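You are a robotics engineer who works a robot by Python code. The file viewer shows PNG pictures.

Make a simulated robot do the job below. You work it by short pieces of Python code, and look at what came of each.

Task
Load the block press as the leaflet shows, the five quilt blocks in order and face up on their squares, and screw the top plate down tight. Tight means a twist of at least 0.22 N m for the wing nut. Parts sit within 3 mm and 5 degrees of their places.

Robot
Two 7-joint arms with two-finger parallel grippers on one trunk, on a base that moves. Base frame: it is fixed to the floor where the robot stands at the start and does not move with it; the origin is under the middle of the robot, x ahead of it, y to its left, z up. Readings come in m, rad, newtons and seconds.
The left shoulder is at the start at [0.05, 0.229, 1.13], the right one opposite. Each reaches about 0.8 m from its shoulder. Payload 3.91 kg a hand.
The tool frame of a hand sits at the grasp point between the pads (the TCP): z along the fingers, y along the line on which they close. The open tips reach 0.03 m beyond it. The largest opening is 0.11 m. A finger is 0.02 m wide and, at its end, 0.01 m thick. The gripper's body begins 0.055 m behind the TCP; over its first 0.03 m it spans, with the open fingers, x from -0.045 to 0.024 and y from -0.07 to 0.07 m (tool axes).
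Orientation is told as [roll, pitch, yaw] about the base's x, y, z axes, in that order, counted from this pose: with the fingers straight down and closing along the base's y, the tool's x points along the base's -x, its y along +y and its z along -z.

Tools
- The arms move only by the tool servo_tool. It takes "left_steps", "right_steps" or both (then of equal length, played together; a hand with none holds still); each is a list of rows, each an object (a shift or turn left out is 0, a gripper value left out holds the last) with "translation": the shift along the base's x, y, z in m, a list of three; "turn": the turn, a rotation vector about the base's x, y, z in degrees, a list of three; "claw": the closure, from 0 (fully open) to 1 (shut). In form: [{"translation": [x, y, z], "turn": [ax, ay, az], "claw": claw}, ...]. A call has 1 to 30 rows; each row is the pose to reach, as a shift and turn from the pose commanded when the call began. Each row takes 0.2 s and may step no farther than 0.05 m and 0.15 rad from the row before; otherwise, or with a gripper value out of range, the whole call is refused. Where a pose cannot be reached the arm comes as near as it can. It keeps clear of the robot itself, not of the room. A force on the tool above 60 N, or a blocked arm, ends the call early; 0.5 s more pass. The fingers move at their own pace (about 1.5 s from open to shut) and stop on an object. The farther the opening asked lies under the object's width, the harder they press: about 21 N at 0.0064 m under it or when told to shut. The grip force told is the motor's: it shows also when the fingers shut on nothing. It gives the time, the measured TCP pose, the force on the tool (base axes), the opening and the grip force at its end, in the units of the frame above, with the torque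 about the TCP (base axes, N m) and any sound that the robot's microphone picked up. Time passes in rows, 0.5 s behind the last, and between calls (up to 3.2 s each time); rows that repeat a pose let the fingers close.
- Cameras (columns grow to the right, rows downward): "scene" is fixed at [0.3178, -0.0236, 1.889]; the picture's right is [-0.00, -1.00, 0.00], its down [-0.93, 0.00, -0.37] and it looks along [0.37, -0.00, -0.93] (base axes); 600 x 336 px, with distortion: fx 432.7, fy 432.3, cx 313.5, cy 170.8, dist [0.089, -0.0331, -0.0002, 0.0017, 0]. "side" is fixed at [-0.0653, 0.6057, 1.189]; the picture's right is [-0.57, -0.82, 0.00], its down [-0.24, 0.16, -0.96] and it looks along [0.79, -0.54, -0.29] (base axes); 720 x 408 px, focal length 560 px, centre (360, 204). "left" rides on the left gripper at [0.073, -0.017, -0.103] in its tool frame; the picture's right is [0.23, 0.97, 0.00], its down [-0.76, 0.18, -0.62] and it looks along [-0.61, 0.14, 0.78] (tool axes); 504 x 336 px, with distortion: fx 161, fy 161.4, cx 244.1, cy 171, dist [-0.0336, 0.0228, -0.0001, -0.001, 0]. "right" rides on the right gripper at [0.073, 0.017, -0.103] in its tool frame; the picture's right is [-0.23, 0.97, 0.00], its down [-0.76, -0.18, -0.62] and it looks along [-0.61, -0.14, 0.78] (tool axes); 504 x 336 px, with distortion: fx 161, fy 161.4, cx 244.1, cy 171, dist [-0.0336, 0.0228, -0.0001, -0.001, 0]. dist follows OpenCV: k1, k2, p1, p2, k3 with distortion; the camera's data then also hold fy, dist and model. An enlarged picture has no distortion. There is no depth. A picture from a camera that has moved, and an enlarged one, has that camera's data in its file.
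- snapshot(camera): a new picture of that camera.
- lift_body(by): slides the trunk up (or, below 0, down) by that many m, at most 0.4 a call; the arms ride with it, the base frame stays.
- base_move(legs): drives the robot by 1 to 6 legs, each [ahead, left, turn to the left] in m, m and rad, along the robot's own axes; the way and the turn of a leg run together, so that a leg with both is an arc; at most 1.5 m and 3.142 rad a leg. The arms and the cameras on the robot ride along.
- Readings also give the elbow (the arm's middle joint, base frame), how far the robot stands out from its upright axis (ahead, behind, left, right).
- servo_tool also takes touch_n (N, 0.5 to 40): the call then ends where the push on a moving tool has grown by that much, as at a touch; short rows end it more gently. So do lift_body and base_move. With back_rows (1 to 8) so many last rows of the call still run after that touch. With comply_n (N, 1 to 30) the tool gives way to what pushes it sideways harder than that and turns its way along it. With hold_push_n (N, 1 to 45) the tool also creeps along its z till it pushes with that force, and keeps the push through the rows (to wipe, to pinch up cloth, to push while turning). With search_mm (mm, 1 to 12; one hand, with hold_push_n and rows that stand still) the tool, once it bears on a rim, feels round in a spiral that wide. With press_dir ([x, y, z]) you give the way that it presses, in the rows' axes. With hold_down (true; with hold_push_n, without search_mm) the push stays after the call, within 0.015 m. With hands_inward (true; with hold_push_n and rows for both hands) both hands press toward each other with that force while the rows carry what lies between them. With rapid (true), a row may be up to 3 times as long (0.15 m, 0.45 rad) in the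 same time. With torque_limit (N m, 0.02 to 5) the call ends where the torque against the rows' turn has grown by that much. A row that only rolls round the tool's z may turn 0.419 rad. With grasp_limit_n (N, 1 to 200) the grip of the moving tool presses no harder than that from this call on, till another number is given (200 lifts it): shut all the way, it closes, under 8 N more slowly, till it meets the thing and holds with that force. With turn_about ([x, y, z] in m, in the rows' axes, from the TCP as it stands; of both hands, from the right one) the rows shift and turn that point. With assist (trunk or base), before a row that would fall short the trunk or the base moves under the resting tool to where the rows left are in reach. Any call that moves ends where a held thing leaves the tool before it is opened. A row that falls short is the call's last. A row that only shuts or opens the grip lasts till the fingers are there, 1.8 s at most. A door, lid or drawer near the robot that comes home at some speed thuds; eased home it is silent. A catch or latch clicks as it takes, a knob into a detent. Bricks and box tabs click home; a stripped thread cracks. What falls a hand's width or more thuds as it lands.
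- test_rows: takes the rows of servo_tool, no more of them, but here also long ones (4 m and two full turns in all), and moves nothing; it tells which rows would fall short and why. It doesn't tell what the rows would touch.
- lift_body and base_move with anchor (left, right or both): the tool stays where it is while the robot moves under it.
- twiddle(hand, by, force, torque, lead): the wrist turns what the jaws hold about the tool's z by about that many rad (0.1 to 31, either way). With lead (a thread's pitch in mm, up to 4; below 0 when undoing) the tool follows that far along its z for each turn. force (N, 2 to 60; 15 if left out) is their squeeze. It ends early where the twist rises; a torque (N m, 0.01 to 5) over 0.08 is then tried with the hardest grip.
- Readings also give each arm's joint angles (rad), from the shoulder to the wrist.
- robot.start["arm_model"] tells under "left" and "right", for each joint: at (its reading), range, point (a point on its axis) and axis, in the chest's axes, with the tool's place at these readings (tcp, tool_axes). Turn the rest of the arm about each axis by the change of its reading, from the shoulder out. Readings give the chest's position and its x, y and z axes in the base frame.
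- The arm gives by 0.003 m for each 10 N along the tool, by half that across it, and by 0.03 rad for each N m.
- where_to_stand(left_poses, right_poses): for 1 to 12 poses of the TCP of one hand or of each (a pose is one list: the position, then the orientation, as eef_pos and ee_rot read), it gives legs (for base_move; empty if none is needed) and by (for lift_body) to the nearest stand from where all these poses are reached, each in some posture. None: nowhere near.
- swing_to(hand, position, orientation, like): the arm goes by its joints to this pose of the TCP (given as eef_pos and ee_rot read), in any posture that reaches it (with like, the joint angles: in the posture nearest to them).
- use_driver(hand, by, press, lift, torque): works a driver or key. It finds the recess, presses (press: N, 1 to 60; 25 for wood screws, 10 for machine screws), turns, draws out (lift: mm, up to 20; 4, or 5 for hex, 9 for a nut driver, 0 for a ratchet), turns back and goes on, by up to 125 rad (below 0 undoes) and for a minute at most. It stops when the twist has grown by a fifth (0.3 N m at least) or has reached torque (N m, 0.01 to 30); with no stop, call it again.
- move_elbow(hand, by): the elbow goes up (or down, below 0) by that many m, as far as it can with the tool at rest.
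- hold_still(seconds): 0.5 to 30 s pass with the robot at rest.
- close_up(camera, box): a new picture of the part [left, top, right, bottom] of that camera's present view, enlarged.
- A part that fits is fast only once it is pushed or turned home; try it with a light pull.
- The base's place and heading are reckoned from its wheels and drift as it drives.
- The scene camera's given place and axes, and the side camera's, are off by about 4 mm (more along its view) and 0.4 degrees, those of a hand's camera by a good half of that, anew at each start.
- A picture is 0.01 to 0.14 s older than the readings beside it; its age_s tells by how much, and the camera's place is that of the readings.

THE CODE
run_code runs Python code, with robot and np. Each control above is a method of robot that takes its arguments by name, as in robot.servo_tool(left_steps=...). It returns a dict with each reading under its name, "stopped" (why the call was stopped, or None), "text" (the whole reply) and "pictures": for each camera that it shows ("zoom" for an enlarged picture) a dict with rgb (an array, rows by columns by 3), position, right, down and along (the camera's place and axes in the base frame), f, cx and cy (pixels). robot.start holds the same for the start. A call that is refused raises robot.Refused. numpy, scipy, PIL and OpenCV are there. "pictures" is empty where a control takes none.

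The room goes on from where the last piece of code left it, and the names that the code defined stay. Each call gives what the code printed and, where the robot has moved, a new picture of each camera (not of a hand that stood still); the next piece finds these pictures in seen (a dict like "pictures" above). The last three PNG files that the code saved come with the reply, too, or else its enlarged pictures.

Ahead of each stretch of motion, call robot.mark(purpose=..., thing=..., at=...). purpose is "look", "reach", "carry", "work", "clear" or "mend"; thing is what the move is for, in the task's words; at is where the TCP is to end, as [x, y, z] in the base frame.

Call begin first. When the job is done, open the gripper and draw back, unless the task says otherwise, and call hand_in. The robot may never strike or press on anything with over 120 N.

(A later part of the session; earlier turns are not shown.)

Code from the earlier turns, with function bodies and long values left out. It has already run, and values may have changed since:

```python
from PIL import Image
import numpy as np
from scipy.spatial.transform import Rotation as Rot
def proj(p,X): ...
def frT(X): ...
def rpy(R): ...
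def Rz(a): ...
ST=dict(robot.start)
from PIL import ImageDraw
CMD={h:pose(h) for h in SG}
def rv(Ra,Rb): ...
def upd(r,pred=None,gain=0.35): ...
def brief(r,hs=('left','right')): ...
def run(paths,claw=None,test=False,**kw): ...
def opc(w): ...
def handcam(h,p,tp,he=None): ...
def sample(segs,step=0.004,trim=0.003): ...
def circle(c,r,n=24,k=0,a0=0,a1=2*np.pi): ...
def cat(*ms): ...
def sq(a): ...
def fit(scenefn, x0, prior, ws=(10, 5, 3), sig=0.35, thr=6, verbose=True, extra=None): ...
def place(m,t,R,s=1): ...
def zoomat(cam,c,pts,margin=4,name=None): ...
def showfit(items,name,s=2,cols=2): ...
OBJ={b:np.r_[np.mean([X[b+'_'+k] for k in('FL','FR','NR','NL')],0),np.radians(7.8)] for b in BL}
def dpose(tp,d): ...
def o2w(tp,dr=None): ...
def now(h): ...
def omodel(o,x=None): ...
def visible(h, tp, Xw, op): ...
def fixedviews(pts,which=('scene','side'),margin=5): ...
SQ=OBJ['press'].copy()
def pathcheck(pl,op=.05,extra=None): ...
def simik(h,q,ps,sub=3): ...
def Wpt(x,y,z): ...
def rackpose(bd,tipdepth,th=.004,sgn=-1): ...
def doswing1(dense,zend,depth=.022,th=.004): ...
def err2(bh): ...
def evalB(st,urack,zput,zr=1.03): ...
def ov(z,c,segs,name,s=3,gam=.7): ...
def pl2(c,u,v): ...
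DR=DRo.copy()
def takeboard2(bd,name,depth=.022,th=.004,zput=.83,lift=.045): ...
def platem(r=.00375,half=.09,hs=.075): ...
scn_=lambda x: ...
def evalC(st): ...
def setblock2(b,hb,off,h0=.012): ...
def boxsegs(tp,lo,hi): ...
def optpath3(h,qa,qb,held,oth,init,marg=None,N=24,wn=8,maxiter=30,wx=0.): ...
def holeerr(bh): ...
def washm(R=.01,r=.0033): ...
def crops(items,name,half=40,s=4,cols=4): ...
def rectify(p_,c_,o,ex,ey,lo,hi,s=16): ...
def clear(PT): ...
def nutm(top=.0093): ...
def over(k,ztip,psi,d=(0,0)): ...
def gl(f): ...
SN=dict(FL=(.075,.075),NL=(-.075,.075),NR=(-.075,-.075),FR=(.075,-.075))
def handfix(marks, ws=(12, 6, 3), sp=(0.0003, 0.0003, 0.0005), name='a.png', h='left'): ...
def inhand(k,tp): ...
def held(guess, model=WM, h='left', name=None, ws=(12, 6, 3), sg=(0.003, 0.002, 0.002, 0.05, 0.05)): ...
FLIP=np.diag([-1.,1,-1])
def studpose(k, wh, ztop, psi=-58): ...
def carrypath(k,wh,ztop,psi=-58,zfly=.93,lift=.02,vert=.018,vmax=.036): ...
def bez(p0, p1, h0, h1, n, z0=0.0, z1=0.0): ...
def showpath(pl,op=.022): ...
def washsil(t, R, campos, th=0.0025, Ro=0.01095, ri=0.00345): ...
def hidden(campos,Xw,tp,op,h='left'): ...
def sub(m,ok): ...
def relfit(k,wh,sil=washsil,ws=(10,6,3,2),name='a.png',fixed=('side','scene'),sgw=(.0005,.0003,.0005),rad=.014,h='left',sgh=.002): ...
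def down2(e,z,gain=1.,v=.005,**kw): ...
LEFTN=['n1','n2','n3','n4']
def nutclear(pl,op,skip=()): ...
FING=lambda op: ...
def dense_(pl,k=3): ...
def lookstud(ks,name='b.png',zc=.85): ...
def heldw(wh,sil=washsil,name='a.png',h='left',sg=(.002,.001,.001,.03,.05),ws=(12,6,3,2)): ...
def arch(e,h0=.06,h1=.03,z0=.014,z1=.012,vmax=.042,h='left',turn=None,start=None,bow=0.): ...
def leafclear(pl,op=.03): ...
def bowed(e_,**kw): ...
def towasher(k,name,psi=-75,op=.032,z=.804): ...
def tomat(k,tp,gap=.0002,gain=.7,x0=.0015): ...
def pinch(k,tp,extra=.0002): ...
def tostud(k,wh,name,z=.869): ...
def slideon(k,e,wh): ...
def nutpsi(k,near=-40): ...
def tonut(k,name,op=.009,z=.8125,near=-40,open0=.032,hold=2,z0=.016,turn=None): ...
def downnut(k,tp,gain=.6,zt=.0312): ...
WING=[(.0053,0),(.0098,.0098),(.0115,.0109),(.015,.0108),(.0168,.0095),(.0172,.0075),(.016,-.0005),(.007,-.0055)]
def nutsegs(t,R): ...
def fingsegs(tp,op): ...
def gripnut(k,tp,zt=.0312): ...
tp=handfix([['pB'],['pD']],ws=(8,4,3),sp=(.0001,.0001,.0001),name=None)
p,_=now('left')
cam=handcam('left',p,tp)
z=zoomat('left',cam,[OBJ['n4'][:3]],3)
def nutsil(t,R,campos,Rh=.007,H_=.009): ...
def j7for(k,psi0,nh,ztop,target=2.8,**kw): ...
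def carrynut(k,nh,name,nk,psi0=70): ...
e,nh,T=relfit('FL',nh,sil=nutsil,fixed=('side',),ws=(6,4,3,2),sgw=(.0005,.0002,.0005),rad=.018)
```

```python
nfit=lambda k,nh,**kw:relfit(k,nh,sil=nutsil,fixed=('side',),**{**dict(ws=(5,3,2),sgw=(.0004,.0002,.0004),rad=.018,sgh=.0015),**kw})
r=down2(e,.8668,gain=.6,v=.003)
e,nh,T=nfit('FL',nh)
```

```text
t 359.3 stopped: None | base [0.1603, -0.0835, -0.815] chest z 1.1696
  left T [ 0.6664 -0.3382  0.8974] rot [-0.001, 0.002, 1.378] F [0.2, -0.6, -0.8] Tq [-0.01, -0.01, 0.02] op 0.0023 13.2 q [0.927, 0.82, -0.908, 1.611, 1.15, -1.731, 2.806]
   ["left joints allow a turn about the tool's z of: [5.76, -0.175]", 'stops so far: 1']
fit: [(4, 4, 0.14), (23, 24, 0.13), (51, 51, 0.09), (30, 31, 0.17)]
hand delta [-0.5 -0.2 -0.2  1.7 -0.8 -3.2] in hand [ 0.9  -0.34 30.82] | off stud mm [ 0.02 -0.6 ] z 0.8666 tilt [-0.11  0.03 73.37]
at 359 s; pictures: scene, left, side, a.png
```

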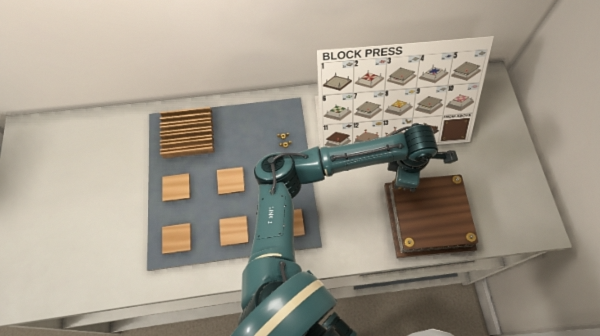

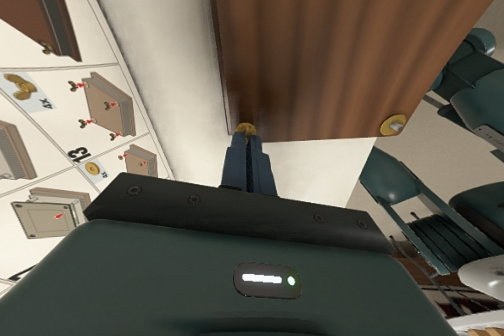

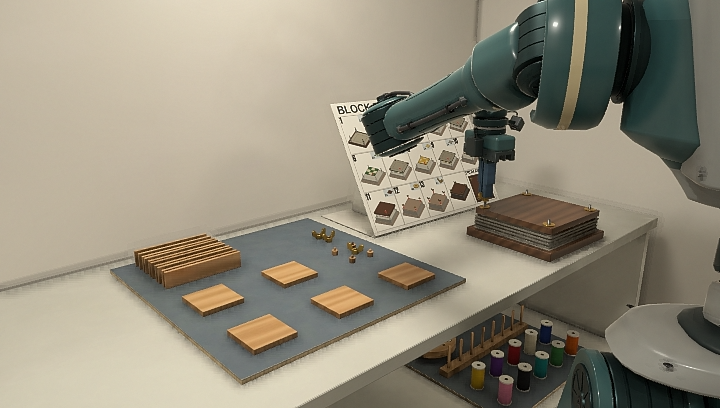

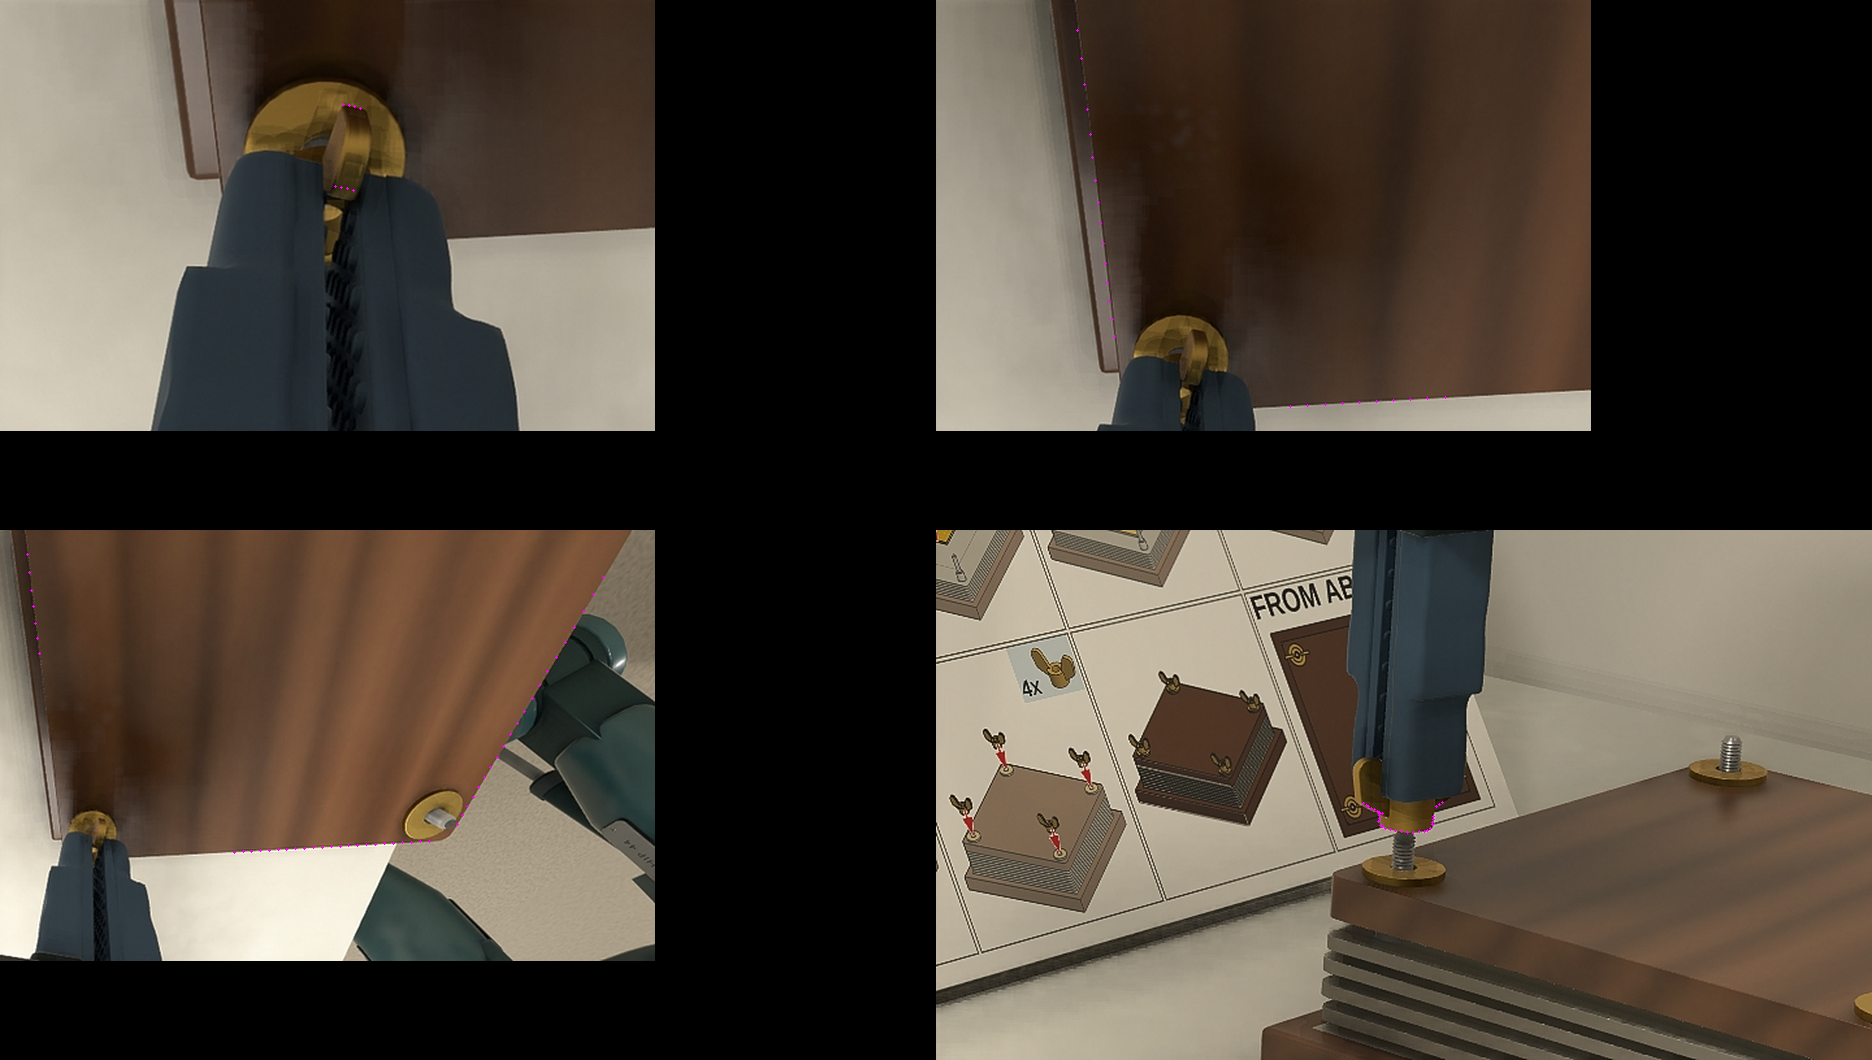

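```python
r=down2(e,.8616,gain=.5,v=.0011,touch_n=3)
e,nh,T=nfit('FL',nh)
```

```text
t 360.6 stopped: None | base [0.1603, -0.0835, -0.815] chest z 1.1696
  left T [ 0.6649 -0.3377  0.8923] rot [-0.001, 0.002, 1.378] F [-0.5, -0.8, 0.6] Tq [-0.01, 0.03, -0.04] op 0.0023 12.5 q [0.92, 0.819, -0.909, 1.609, 1.145, -1.724, 2.805]
   ["left joints allow a turn about the tool's z of: [5.76, -0.175]", 'stops so far: 1']
fit: [(4, 5, 0.14), (22, 24, 0.11), (51, 51, 0.1), (27, 29, 0.15)]
hand delta [-0.4  0.   0.4  0.9 -0.5 -3.8] in hand [ 0.94 -0.34 30.72] | off stud mm [-0.08 -0.13] z 0.863 tilt [-0.08  0.08 73.38]
at 361 s; pictures: scene, left, side, a.png
```

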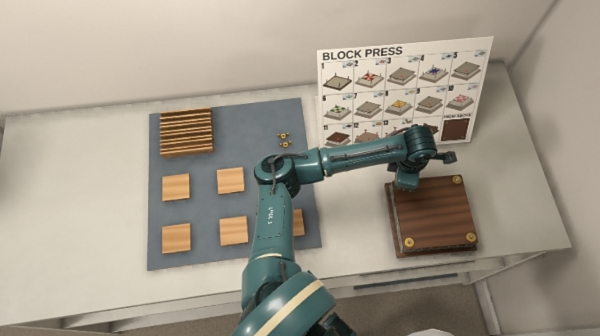

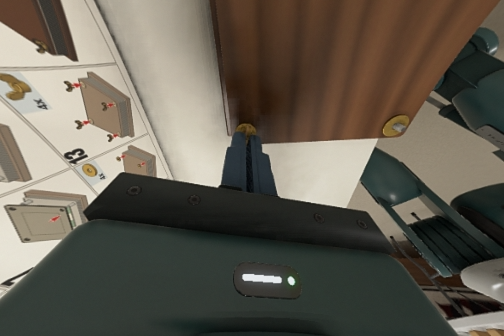

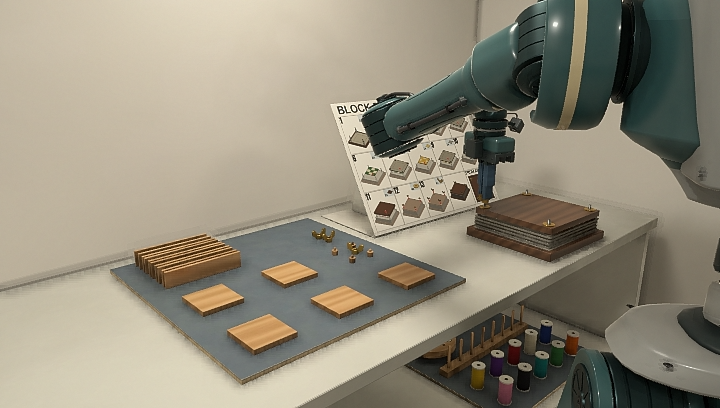

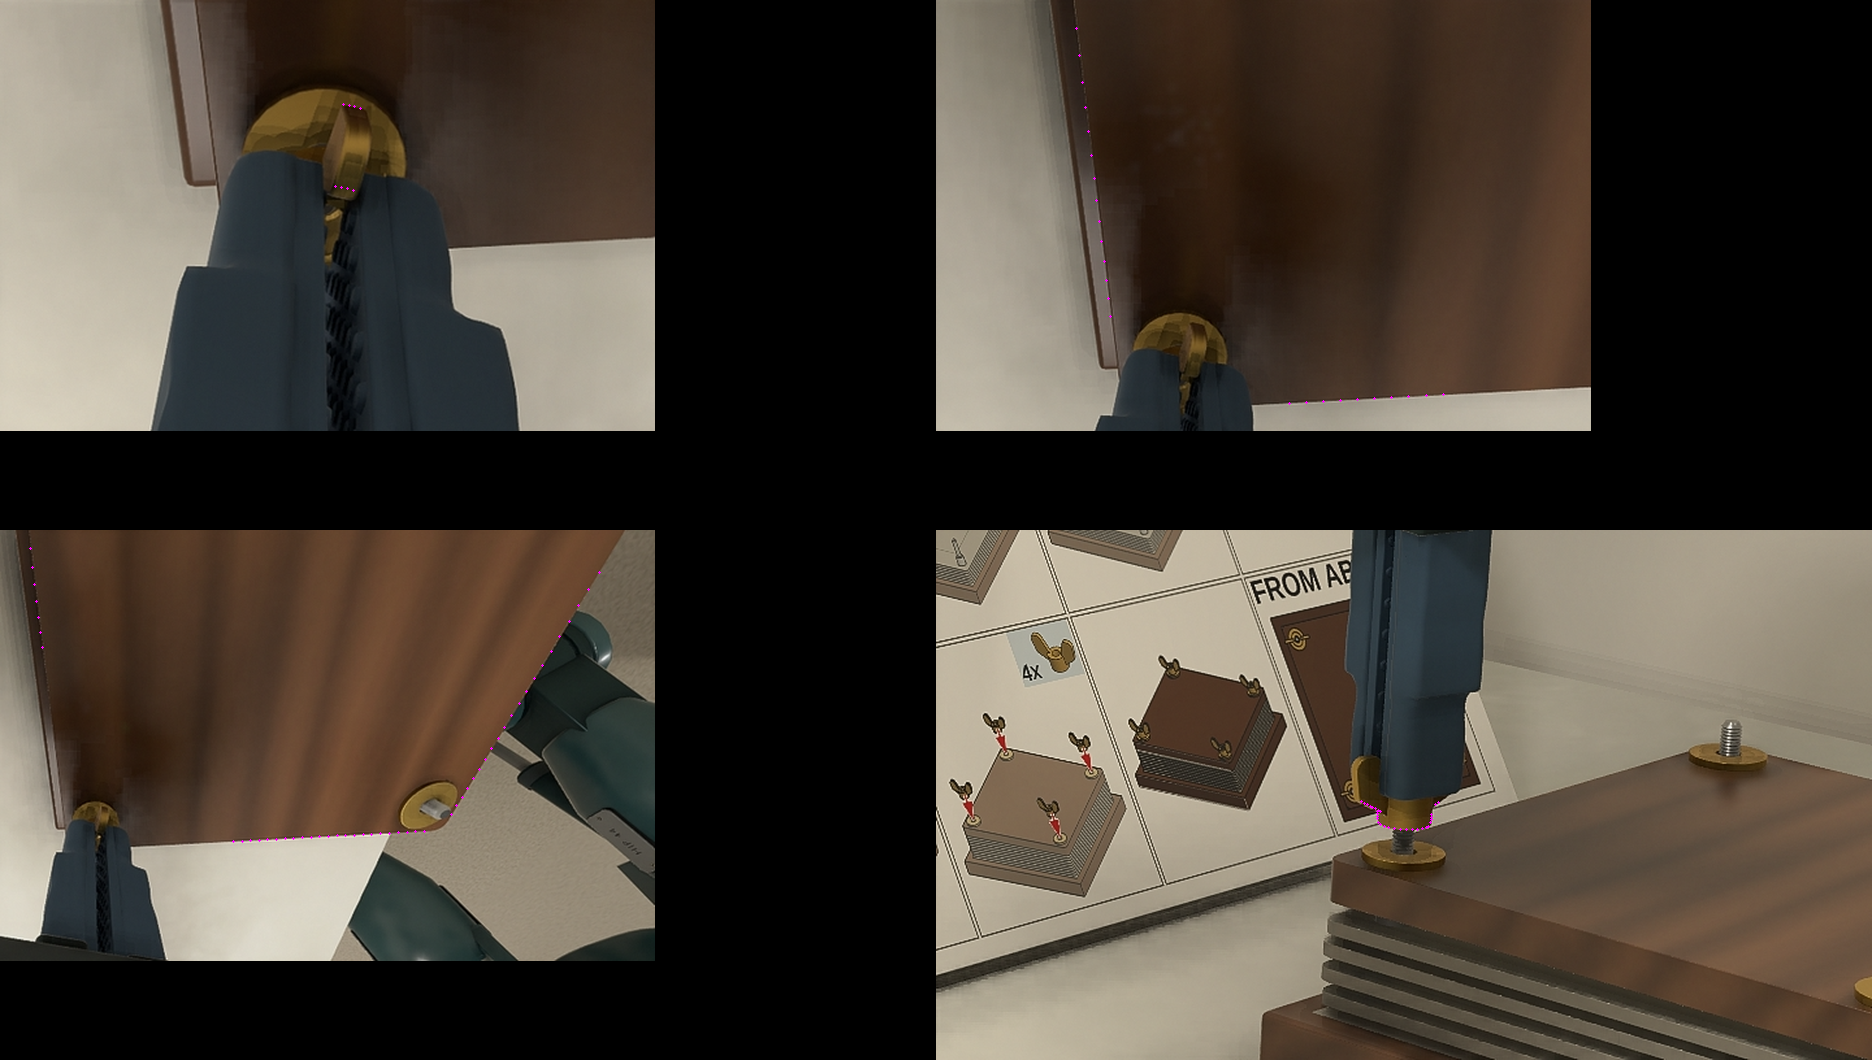

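```python
def rollang(total,wmax=.41,ramp=(.5,)):
    n_=1
    while True:
        w=np.ones(n_)
        for i,f in enumerate(ramp):
            if n_>2*i+2: w[i]=w[-1-i]=f
        w*=abs(total)/w.sum()
        if w.max()<=wmax: return np.sign(total)*np.cumsum(w)
        n_+=1
def rollrows(angs,claws=None,shift=None,axis=None):
    ax=CMD['left'][1][:,2] if axis is None else axis;rows=[]
    for i,a in enumerate(angs):
        row={'turn':[float(x) for x in np.degrees(ax*a)]}
        if shift is not None: row['translation']=[float(x) for x in shift[i]]
        if claws is not None and claws[i] is not None: row['claw']=float(claws[i])
        rows.append(row)
    return rows
def doroll(rows,**kw):
    t,R=CMD['left'];l=rows[-1];dR=Rot.from_rotvec(np.radians(l['turn'])).as_matrix();ta=np.array(kw.get('turn_about',[0,0,0]))
    pred={'left':(t+ta-dR@ta+np.array(l.get('translation',[0,0,0])),dR@R),'right':CMD['right']}
    r=robot.servo_tool(left_steps=rows,**kw);upd(r,pred,gain=1. if 'hold_push_n' in kw else .35);brief(r,['left']);return r
DOWNAX=np.array([0,0,-1.])
robot.mark(purpose='work',thing='first wing nut',at=list(map(float,CMD['left'][0]-[0,0,.008])))
rows=rollrows([0,0]+list(rollang(5.5,.40,(.35,.7))),axis=DOWNAX);print(len(rows))
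print(robot.test_rows(left_steps=rows)['text'])
ta=[float(x) for x in CMD['left'][1]@[.0006,-.0002,0]]
try:
    r=doroll(rows,hold_push_n=4,torque_limit=.15,turn_about=ta)
except robot.Refused as ex: print('refused',ex)
```

```text
18
every row is in reach
t 364.8 stopped: None | base [0.1603, -0.0835, -0.815] chest z 1.1696
  left T [ 0.6664 -0.3372  0.8892] rot [0.0, -0.001, 2.154] F [0.5, 0.4, 4.4] Tq [0.04, 0.01, 0.02] op 0.0026 13.1 q [1.141, 0.894, -1.251, 1.6, 1.307, -1.559, -2.644]
   ["left joints allow a turn about the tool's z of: [0.349, -5.934]", 'stops so far: 1']
at 365 s; pictures: scene, left, side
```

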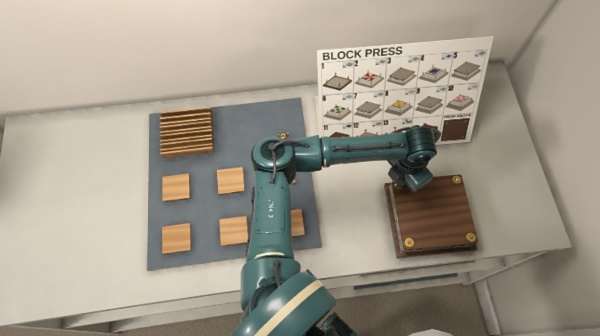

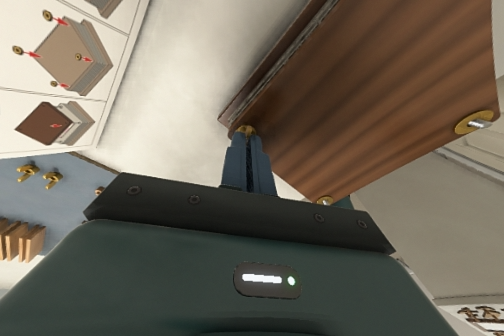

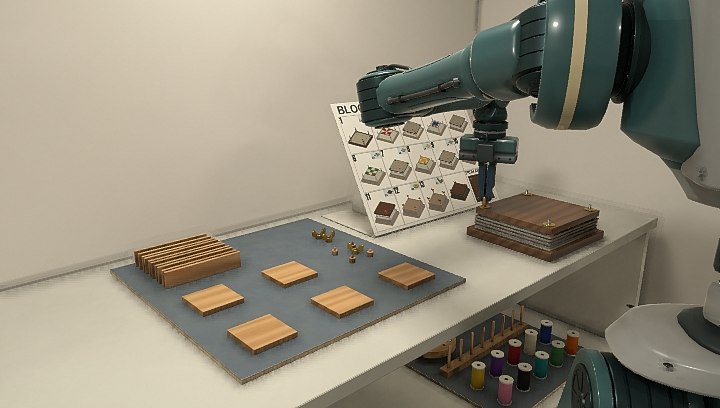

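```python
print(r['text'])
e,nh2,T=nfit('FL',nh,sgw=(.001,.0004,.001))
def sidelook(k,zc=.858,name='b.png',segs=()):
    p_,c_=fixedviews([Wpt(*SN[k],zc)],('side',))[0];uv=proj(c_,Wpt(*SN[k],zc))[0].round().astype(int);h_=90
    im=Image.fromarray(np.clip(255*(p_['rgb']/255.)**.7,0,255).astype(np.uint8)).crop((uv[0]-h_,uv[1]-h_,uv[0]+h_,uv[1]+h_)).resize((2*h_*5,2*h_*5),Image.LANCZOS);d=ImageDraw.Draw(im)
    for sg in segs: d.line([tuple(x) for x in (proj(c_,np.array(sg))-(uv-h_)+.5)*5-.5],fill=(255,0,255))
    im.save(name)
sidelook('FL',segs=[[Wpt(*SN['FL'],.84),Wpt(*SN['FL'],.8556)]])
```

```text
clock: 364.8
left_eef_pos: [0.7058, -0.2443, 0.8892]
left_ee_rot: [0.0, -0.001, 2.154]
left_wrist_force: [0.5, 0.4, 4.4]
left_wrist_torque: [0.04, 0.01, 0.02]
left_opening: 0.0026
left_grasp_force: 13.1
left_joint angles: [1.141, 0.894, -1.251, 1.6, 1.307, -1.559, -2.644]
left_elbow: [0.6598, 0.0536, 1.0902]
right_eef_pos: [0.2681, -0.5011, 1.0042]
right_ee_rot: [-0.002, 0.0, 0.758]
right_wrist_force: [0.0, 0.5, 0.3]
right_wrist_torque: [-0.03, 0.02, 0.0]
right_opening: 0.0497
right_grasp_force: 0.1
right_joint angles: [1.421, 0.951, -1.312, 2.136, 1.569, -1.731, -0.401]
right_elbow: [-0.0158, -0.5868, 1.144]
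left joints allow a turn about the tool's z of: [0.349, -5.934]
trunk travel left (down, up): [-0.391, 0.112]
robot x, y, heading: [0.1603, -0.0835, -0.815]
stands out: [0.592, 0.295, 0.528, 0.534]
chest position: [0.1581, -0.0839, 1.1696]
chest axes: [[0.685, -0.7286, 0.0004], [0.7286, 0.685, 0.0001], [-0.0003, 0.0002, 1.0]]
stops so far: 1
fit: [(4, 6, 0.31), (16, 16, 0.07), (74, 74, 0.05), (28, 28, 0.18)]
hand delta [-1.3 -0.6  0.4  1.5 -0.5  6.3] in hand [ 0.88 -0.17 30.8 ] | off stud mm [ 0.03 -0.35] z 0.859 tilt [ -0.03  -0.15 118.48]
at 365 s; pictures: a.png, b.png
```

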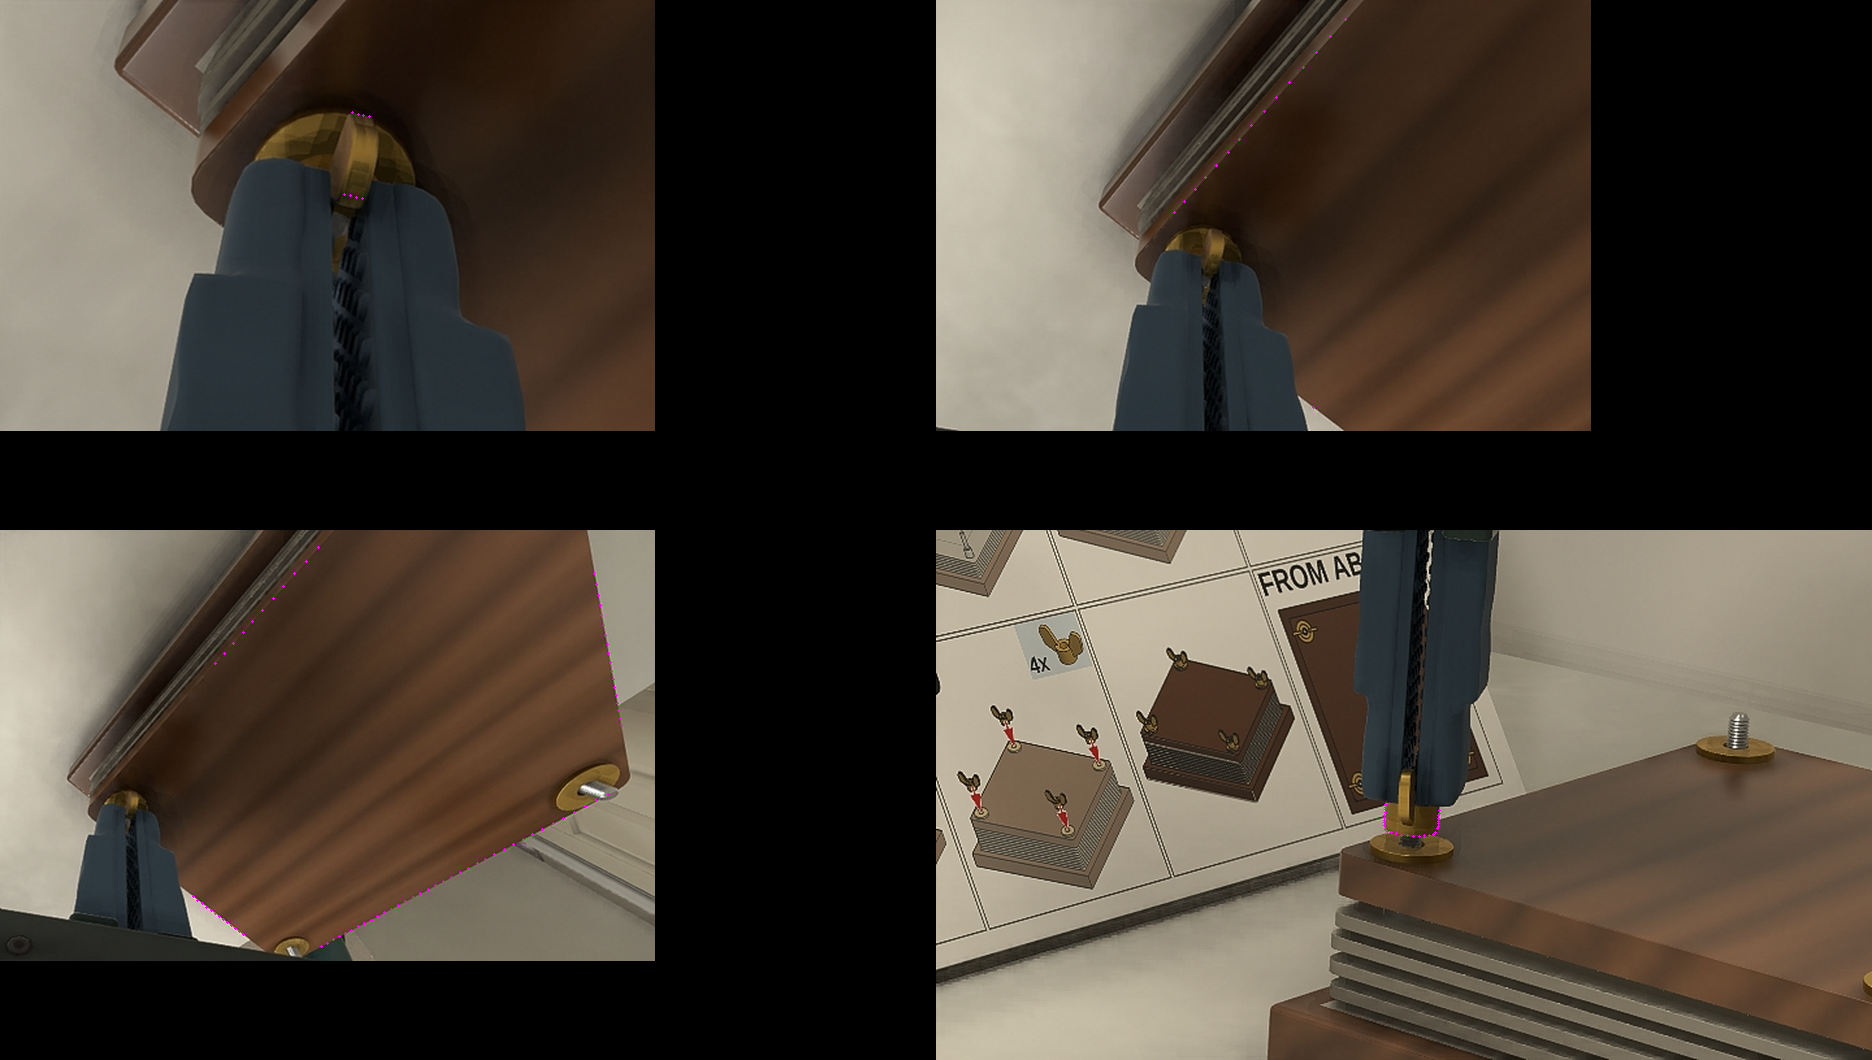

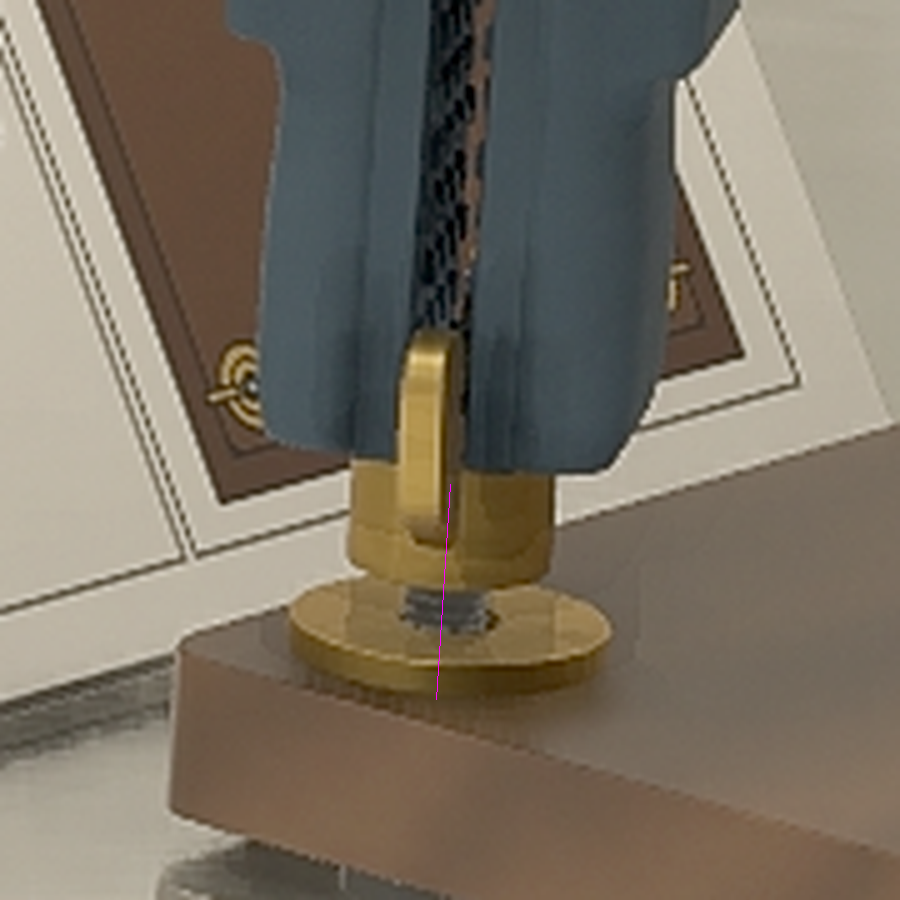

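```python
STROKE=5.6
def windback(shift,a=None,op=.042):
    a=STROKE if a is None else a
    angs=[0.]+list(-rollang(a,.415,(.5,)));sh=[np.array(shift,float)]*len(angs)
    rows=rollrows(angs,[opc(op)]*len(angs),sh,DOWNAX);assert 'every row' in robot.test_rows(left_steps=rows)['text']
    return doroll(rows)
def wingm(R,campos,t):
    d=R.T@(campos-t);y=.0014*np.sign(d[1]);S_=[]
    for s in(1,-1):
        S_+=[([s*.0115,yy,.0107],[s*.0155,yy,.0106],0) for yy in(.0014,-.0014)]
    return sample(S_,.001,.0003)
def standfit(k,z0,yaw0,ws=(8,5,3,2),name='a.png',h='left'):
    p,tp=now(h);tp=o2w(tp);op=ST[h+'_opening'];cam=handcam(h,p,tp);t=Wpt(*SN[k],z0)+STOFF[k];R=Rz(yaw0);V_=[]
    m=cat(circle([0,0,0],.0033,14),circle([0,0,0],.0069,7,0,.6,np.pi-.3),circle([0,0,0],.0069,7,0,np.pi+.6,2*np.pi-.3),wingm(R,cam['position'],t))
    m=sub(m,hidden(cam['position'],place(m,t,R)[0],tp,op));V_.append(('nut',zoomat(h,cam,[t+[x,y,0] for x,y in sq(.016)],3),m))
    PMo=omodel('plate');uv=proj(cam,PMo[0]);ok=visible(h,tp,PMo[0],op)&(uv[:,0]>4)&(uv[:,0]<500)&(uv[:,1]>4)&(uv[:,1]<215)&((PMo[0]-cam['position'])@cam['along']>.03)&(np.linalg.norm(uv-proj(cam,t),axis=1)>22)
    if ok.sum()>4: V_.append(('plate',zoomat(h,cam,PMo[0][ok],6),sub(PMo,ok)))
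    p_,c_=fixedviews([t],('side',))[0];m=nutsil(t,R,c_['position']);ok=hidden(c_['position'],place(m,t,R)[0],tp,op)
    if ok.sum()>5: V_.append((c_,p_,sub(m,ok)))
    def sc_(x):
        T=dpose(tp,x[:6]);o_=(t+x[6:9],Rz(yaw0+x[9]));out=[]
        for kind,z,m in V_:
            if isinstance(kind,dict): out.append((z,kind,*place(m,*o_)))
            elif kind=='nut': out.append((z,handcam(h,z,T),*place(m,*o_)))
            else: out.append((z,handcam(h,z,T),m[0]+np.r_[x[10:12],0],m[1],m[2]))
        return out
    sg=np.r_[[.0012]*3,[.003]*3,.0004,.0004,.001,.15,.0003,.0003];x,sd=fit(sc_,np.zeros(12),lambda x:x/sg,ws=ws,sig=.5,thr=3)
    T=dpose(tp,x[:6]);tn=t+x[6:9];yaw=yaw0+x[9];off=(T[0]+.03*T[1][:,2])-tn;rel=(yaw-rpy(T[1])[2]+np.pi/2)%np.pi-np.pi/2
    print('nut top',round(tn[2],5),'gap',round((tn[2]-.009-.8462)*1000,2),'xy',(1000*Rz(SQ[3]).T@(tn-Wpt(*SN[k],tn[2])))[:2].round(2),'| tips-nut mm',(off*1000).round(2),'wings vs jaws deg',round(np.degrees(rel),1))
    if name: showfit(sc_(x),name,1.2,3)
    return dict(z=tn[2],yaw=yaw,off=Rz(-DR[2])@off,rel=rel,t=tn)
STOFF={k:np.zeros(3) for k in SN}
yawN=rpy(o2w(CMD['left'])[1])[2]
r=windback([0,0,.0017])
S1=standfit('FL',.859,yawN)
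```

```text
t 368.5 stopped: None | base [0.1603, -0.0835, -0.815] chest z 1.1716
  left T [ 0.6662 -0.3384  0.8906] rot [-0.002, -0.003, 1.479] F [-0.4, 0.4, 0.0] Tq [0.03, 0.02, -0.02] op 0.0416 0.0 q [0.803, 0.735, -0.719, 1.6, 1.016, -1.826, 2.847]
   ["left joints allow a turn about the tool's z of: [5.934, -0.175]", 'stops so far: 1']
fit: [(36, 42, 0.47), (68, 68, 0.1), (26, 28, 0.2)]
nut top 0.85911 gap 3.91 xy [-0.15 -0.06] | tips-nut mm [-0.33  0.54  1.06] wings vs jaws deg 39.2
at 368 s; pictures: scene, left, side
```

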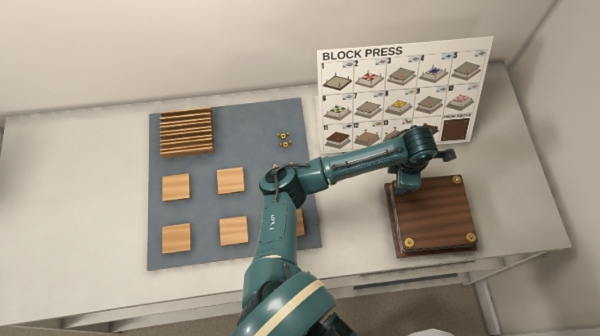

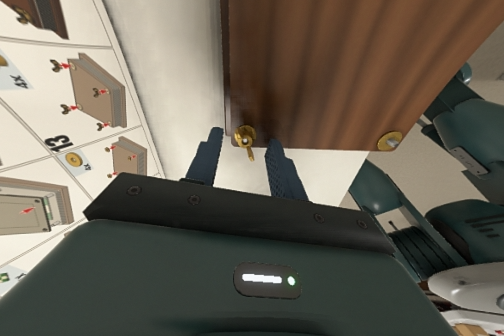

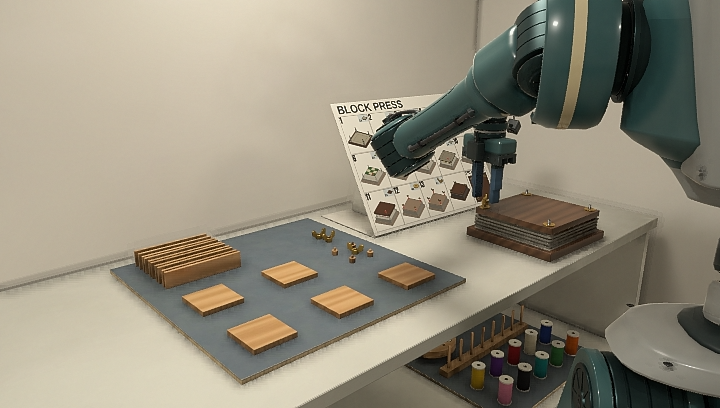

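```python
def stroke(a=None,gap=.0065,wmax=.415,tl=.09,shift=(0,0,0),limit=10):
    a=STROKE if a is None else a
    angs=[0.]+list(rollang(a,wmax,(.5,)));sh=[np.zeros(3)]+[np.array(shift,float)*min(1,(i+1)/(len(angs)-1)) for i in range(len(angs)-1)]
    rows=rollrows(angs,[opc(gap)]*len(angs),sh,DOWNAX);assert 'every row' in robot.test_rows(left_steps=rows)['text']
    return doroll(rows,torque_limit=tl,grasp_limit_n=limit)
def showfit2(items,name,s=1.2,cols=2): return _showfit(items,name,s,min(cols,2))
if '_showfit' not in globals(): _showfit=showfit
S1=standfit('FL',.859,yawN,name=None)
r=stroke(shift=(0,0,-.0006))
sidelook('FL')
p,tp=now('left');z=zoomat('left',handcam('left',p,o2w(tp)),[S1['t']],3);Image.fromarray(z['rgb']).resize((1008,664),Image.LANCZOS).save('a.png')
```

```text
fit: [(36, 41, 0.46), (68, 68, 0.1), (27, 28, 0.18)]
nut top 0.85911 gap 3.91 xy [-0.16 -0.05] | tips-nut mm [-0.31  0.49  1.12] wings vs jaws deg 39.2
t 374.1 stopped: None | base [0.1603, -0.0835, -0.815] chest z 1.172
  left T [ 0.6647 -0.3361  0.8893] rot [0.001, 0.002, 2.159] F [0.5, -0.8, 0.0] Tq [-0.02, 0.0, 0.04] op 0.0063 1.4 q [1.126, 0.897, -1.237, 1.609, 1.299, -1.555, -2.641]
   ["left joints allow a turn about the tool's z of: [0.349, -5.934]", 'stops so far: 1']
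at 374 s; pictures: scene, left, side, b.png, a.png
```

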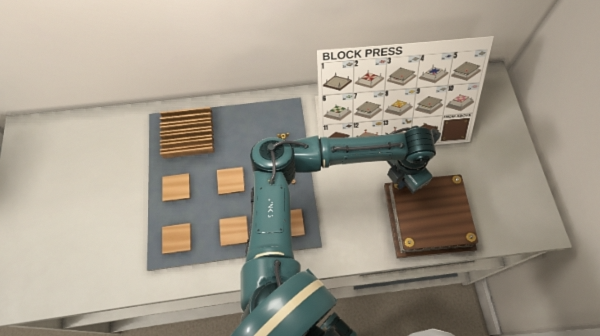

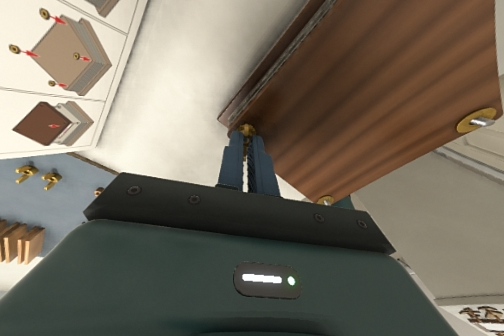

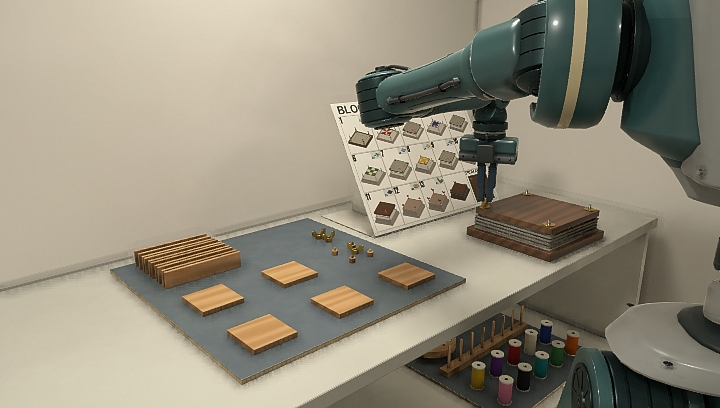

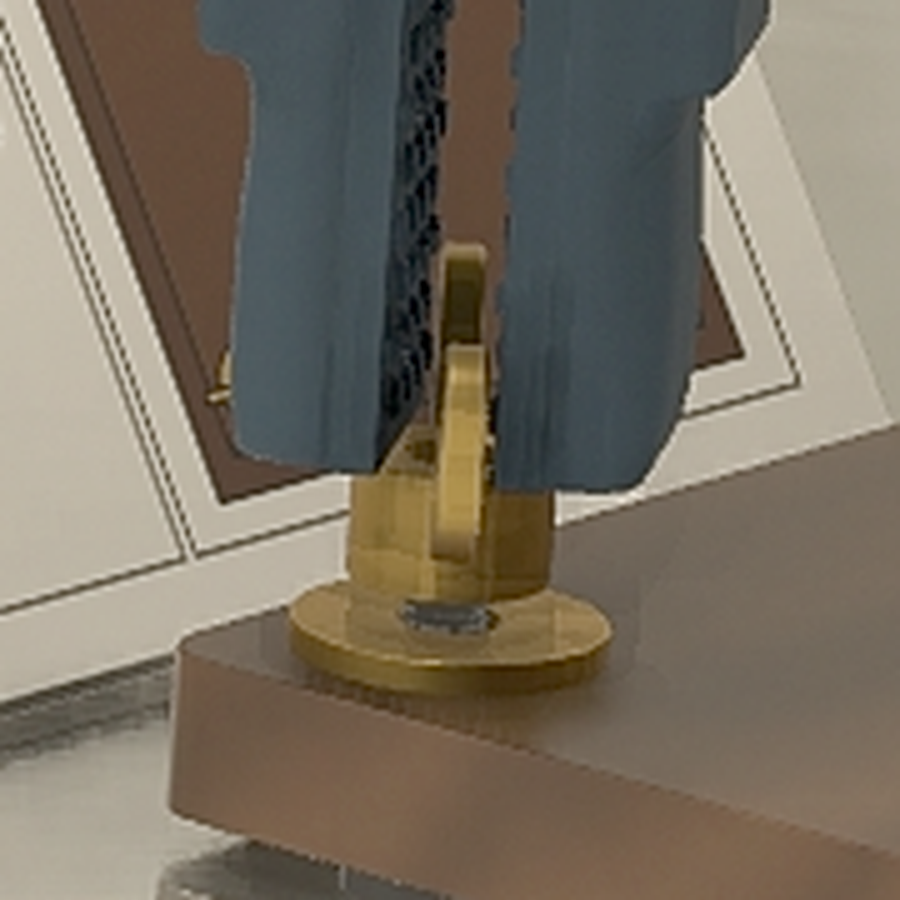

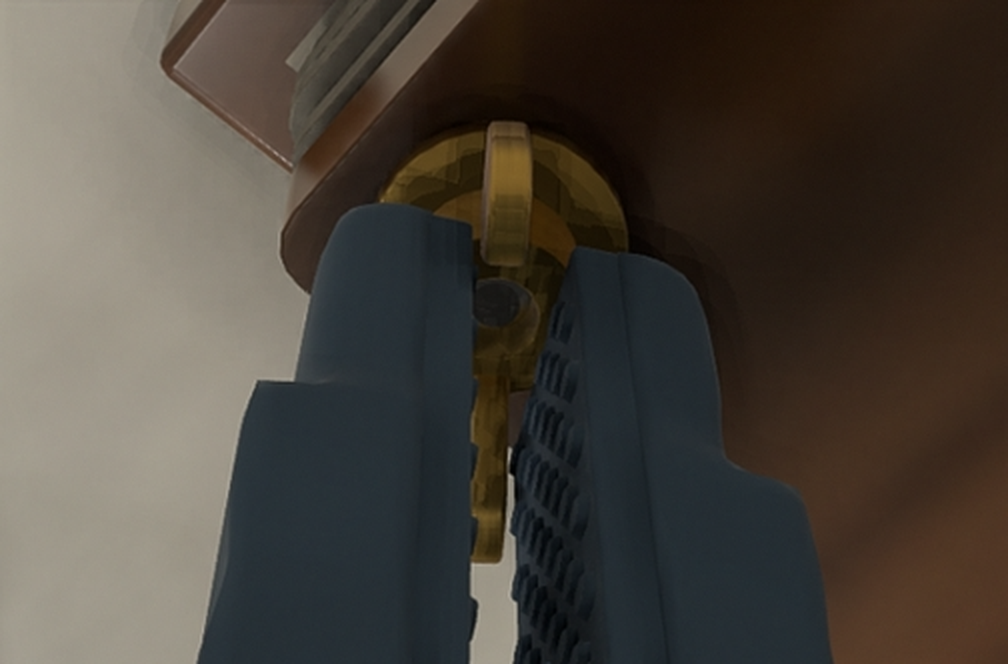

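```python
def showfit(items,name,s=2,cols=2): return _showfit(items,name,s,min(cols,2) if s>1.05 else cols)
yawN=rpy(o2w(CMD['left'])[1])[2]+np.radians(10)
r=windback([0,0,-.0003])
S2=standfit('FL',.8581,yawN)
```

```text
t 378.3 stopped: None | base [0.1603, -0.0835, -0.815] chest z 1.1721
  left T [ 0.666  -0.337   0.8896] rot [0.003, 0.002, 1.476] F [-0.2, -0.5, 0.1] Tq [0.01, -0.01, 0.01] op 0.0421 0.1 q [0.801, 0.744, -0.728, 1.6, 1.026, -1.81, 2.845]
   ["left joints allow a turn about the tool's z of: [5.934, -0.349]", 'stops so far: 1']
fit: [(32, 44, 0.59), (69, 69, 0.13), (23, 23, 0.08)]
nut top 0.85816 gap 2.96 xy [-0.19 -0.04] | tips-nut mm [0.19 1.66 0.21] wings vs jaws deg 49.3
at 378 s; pictures: scene, left, side, a.png
```

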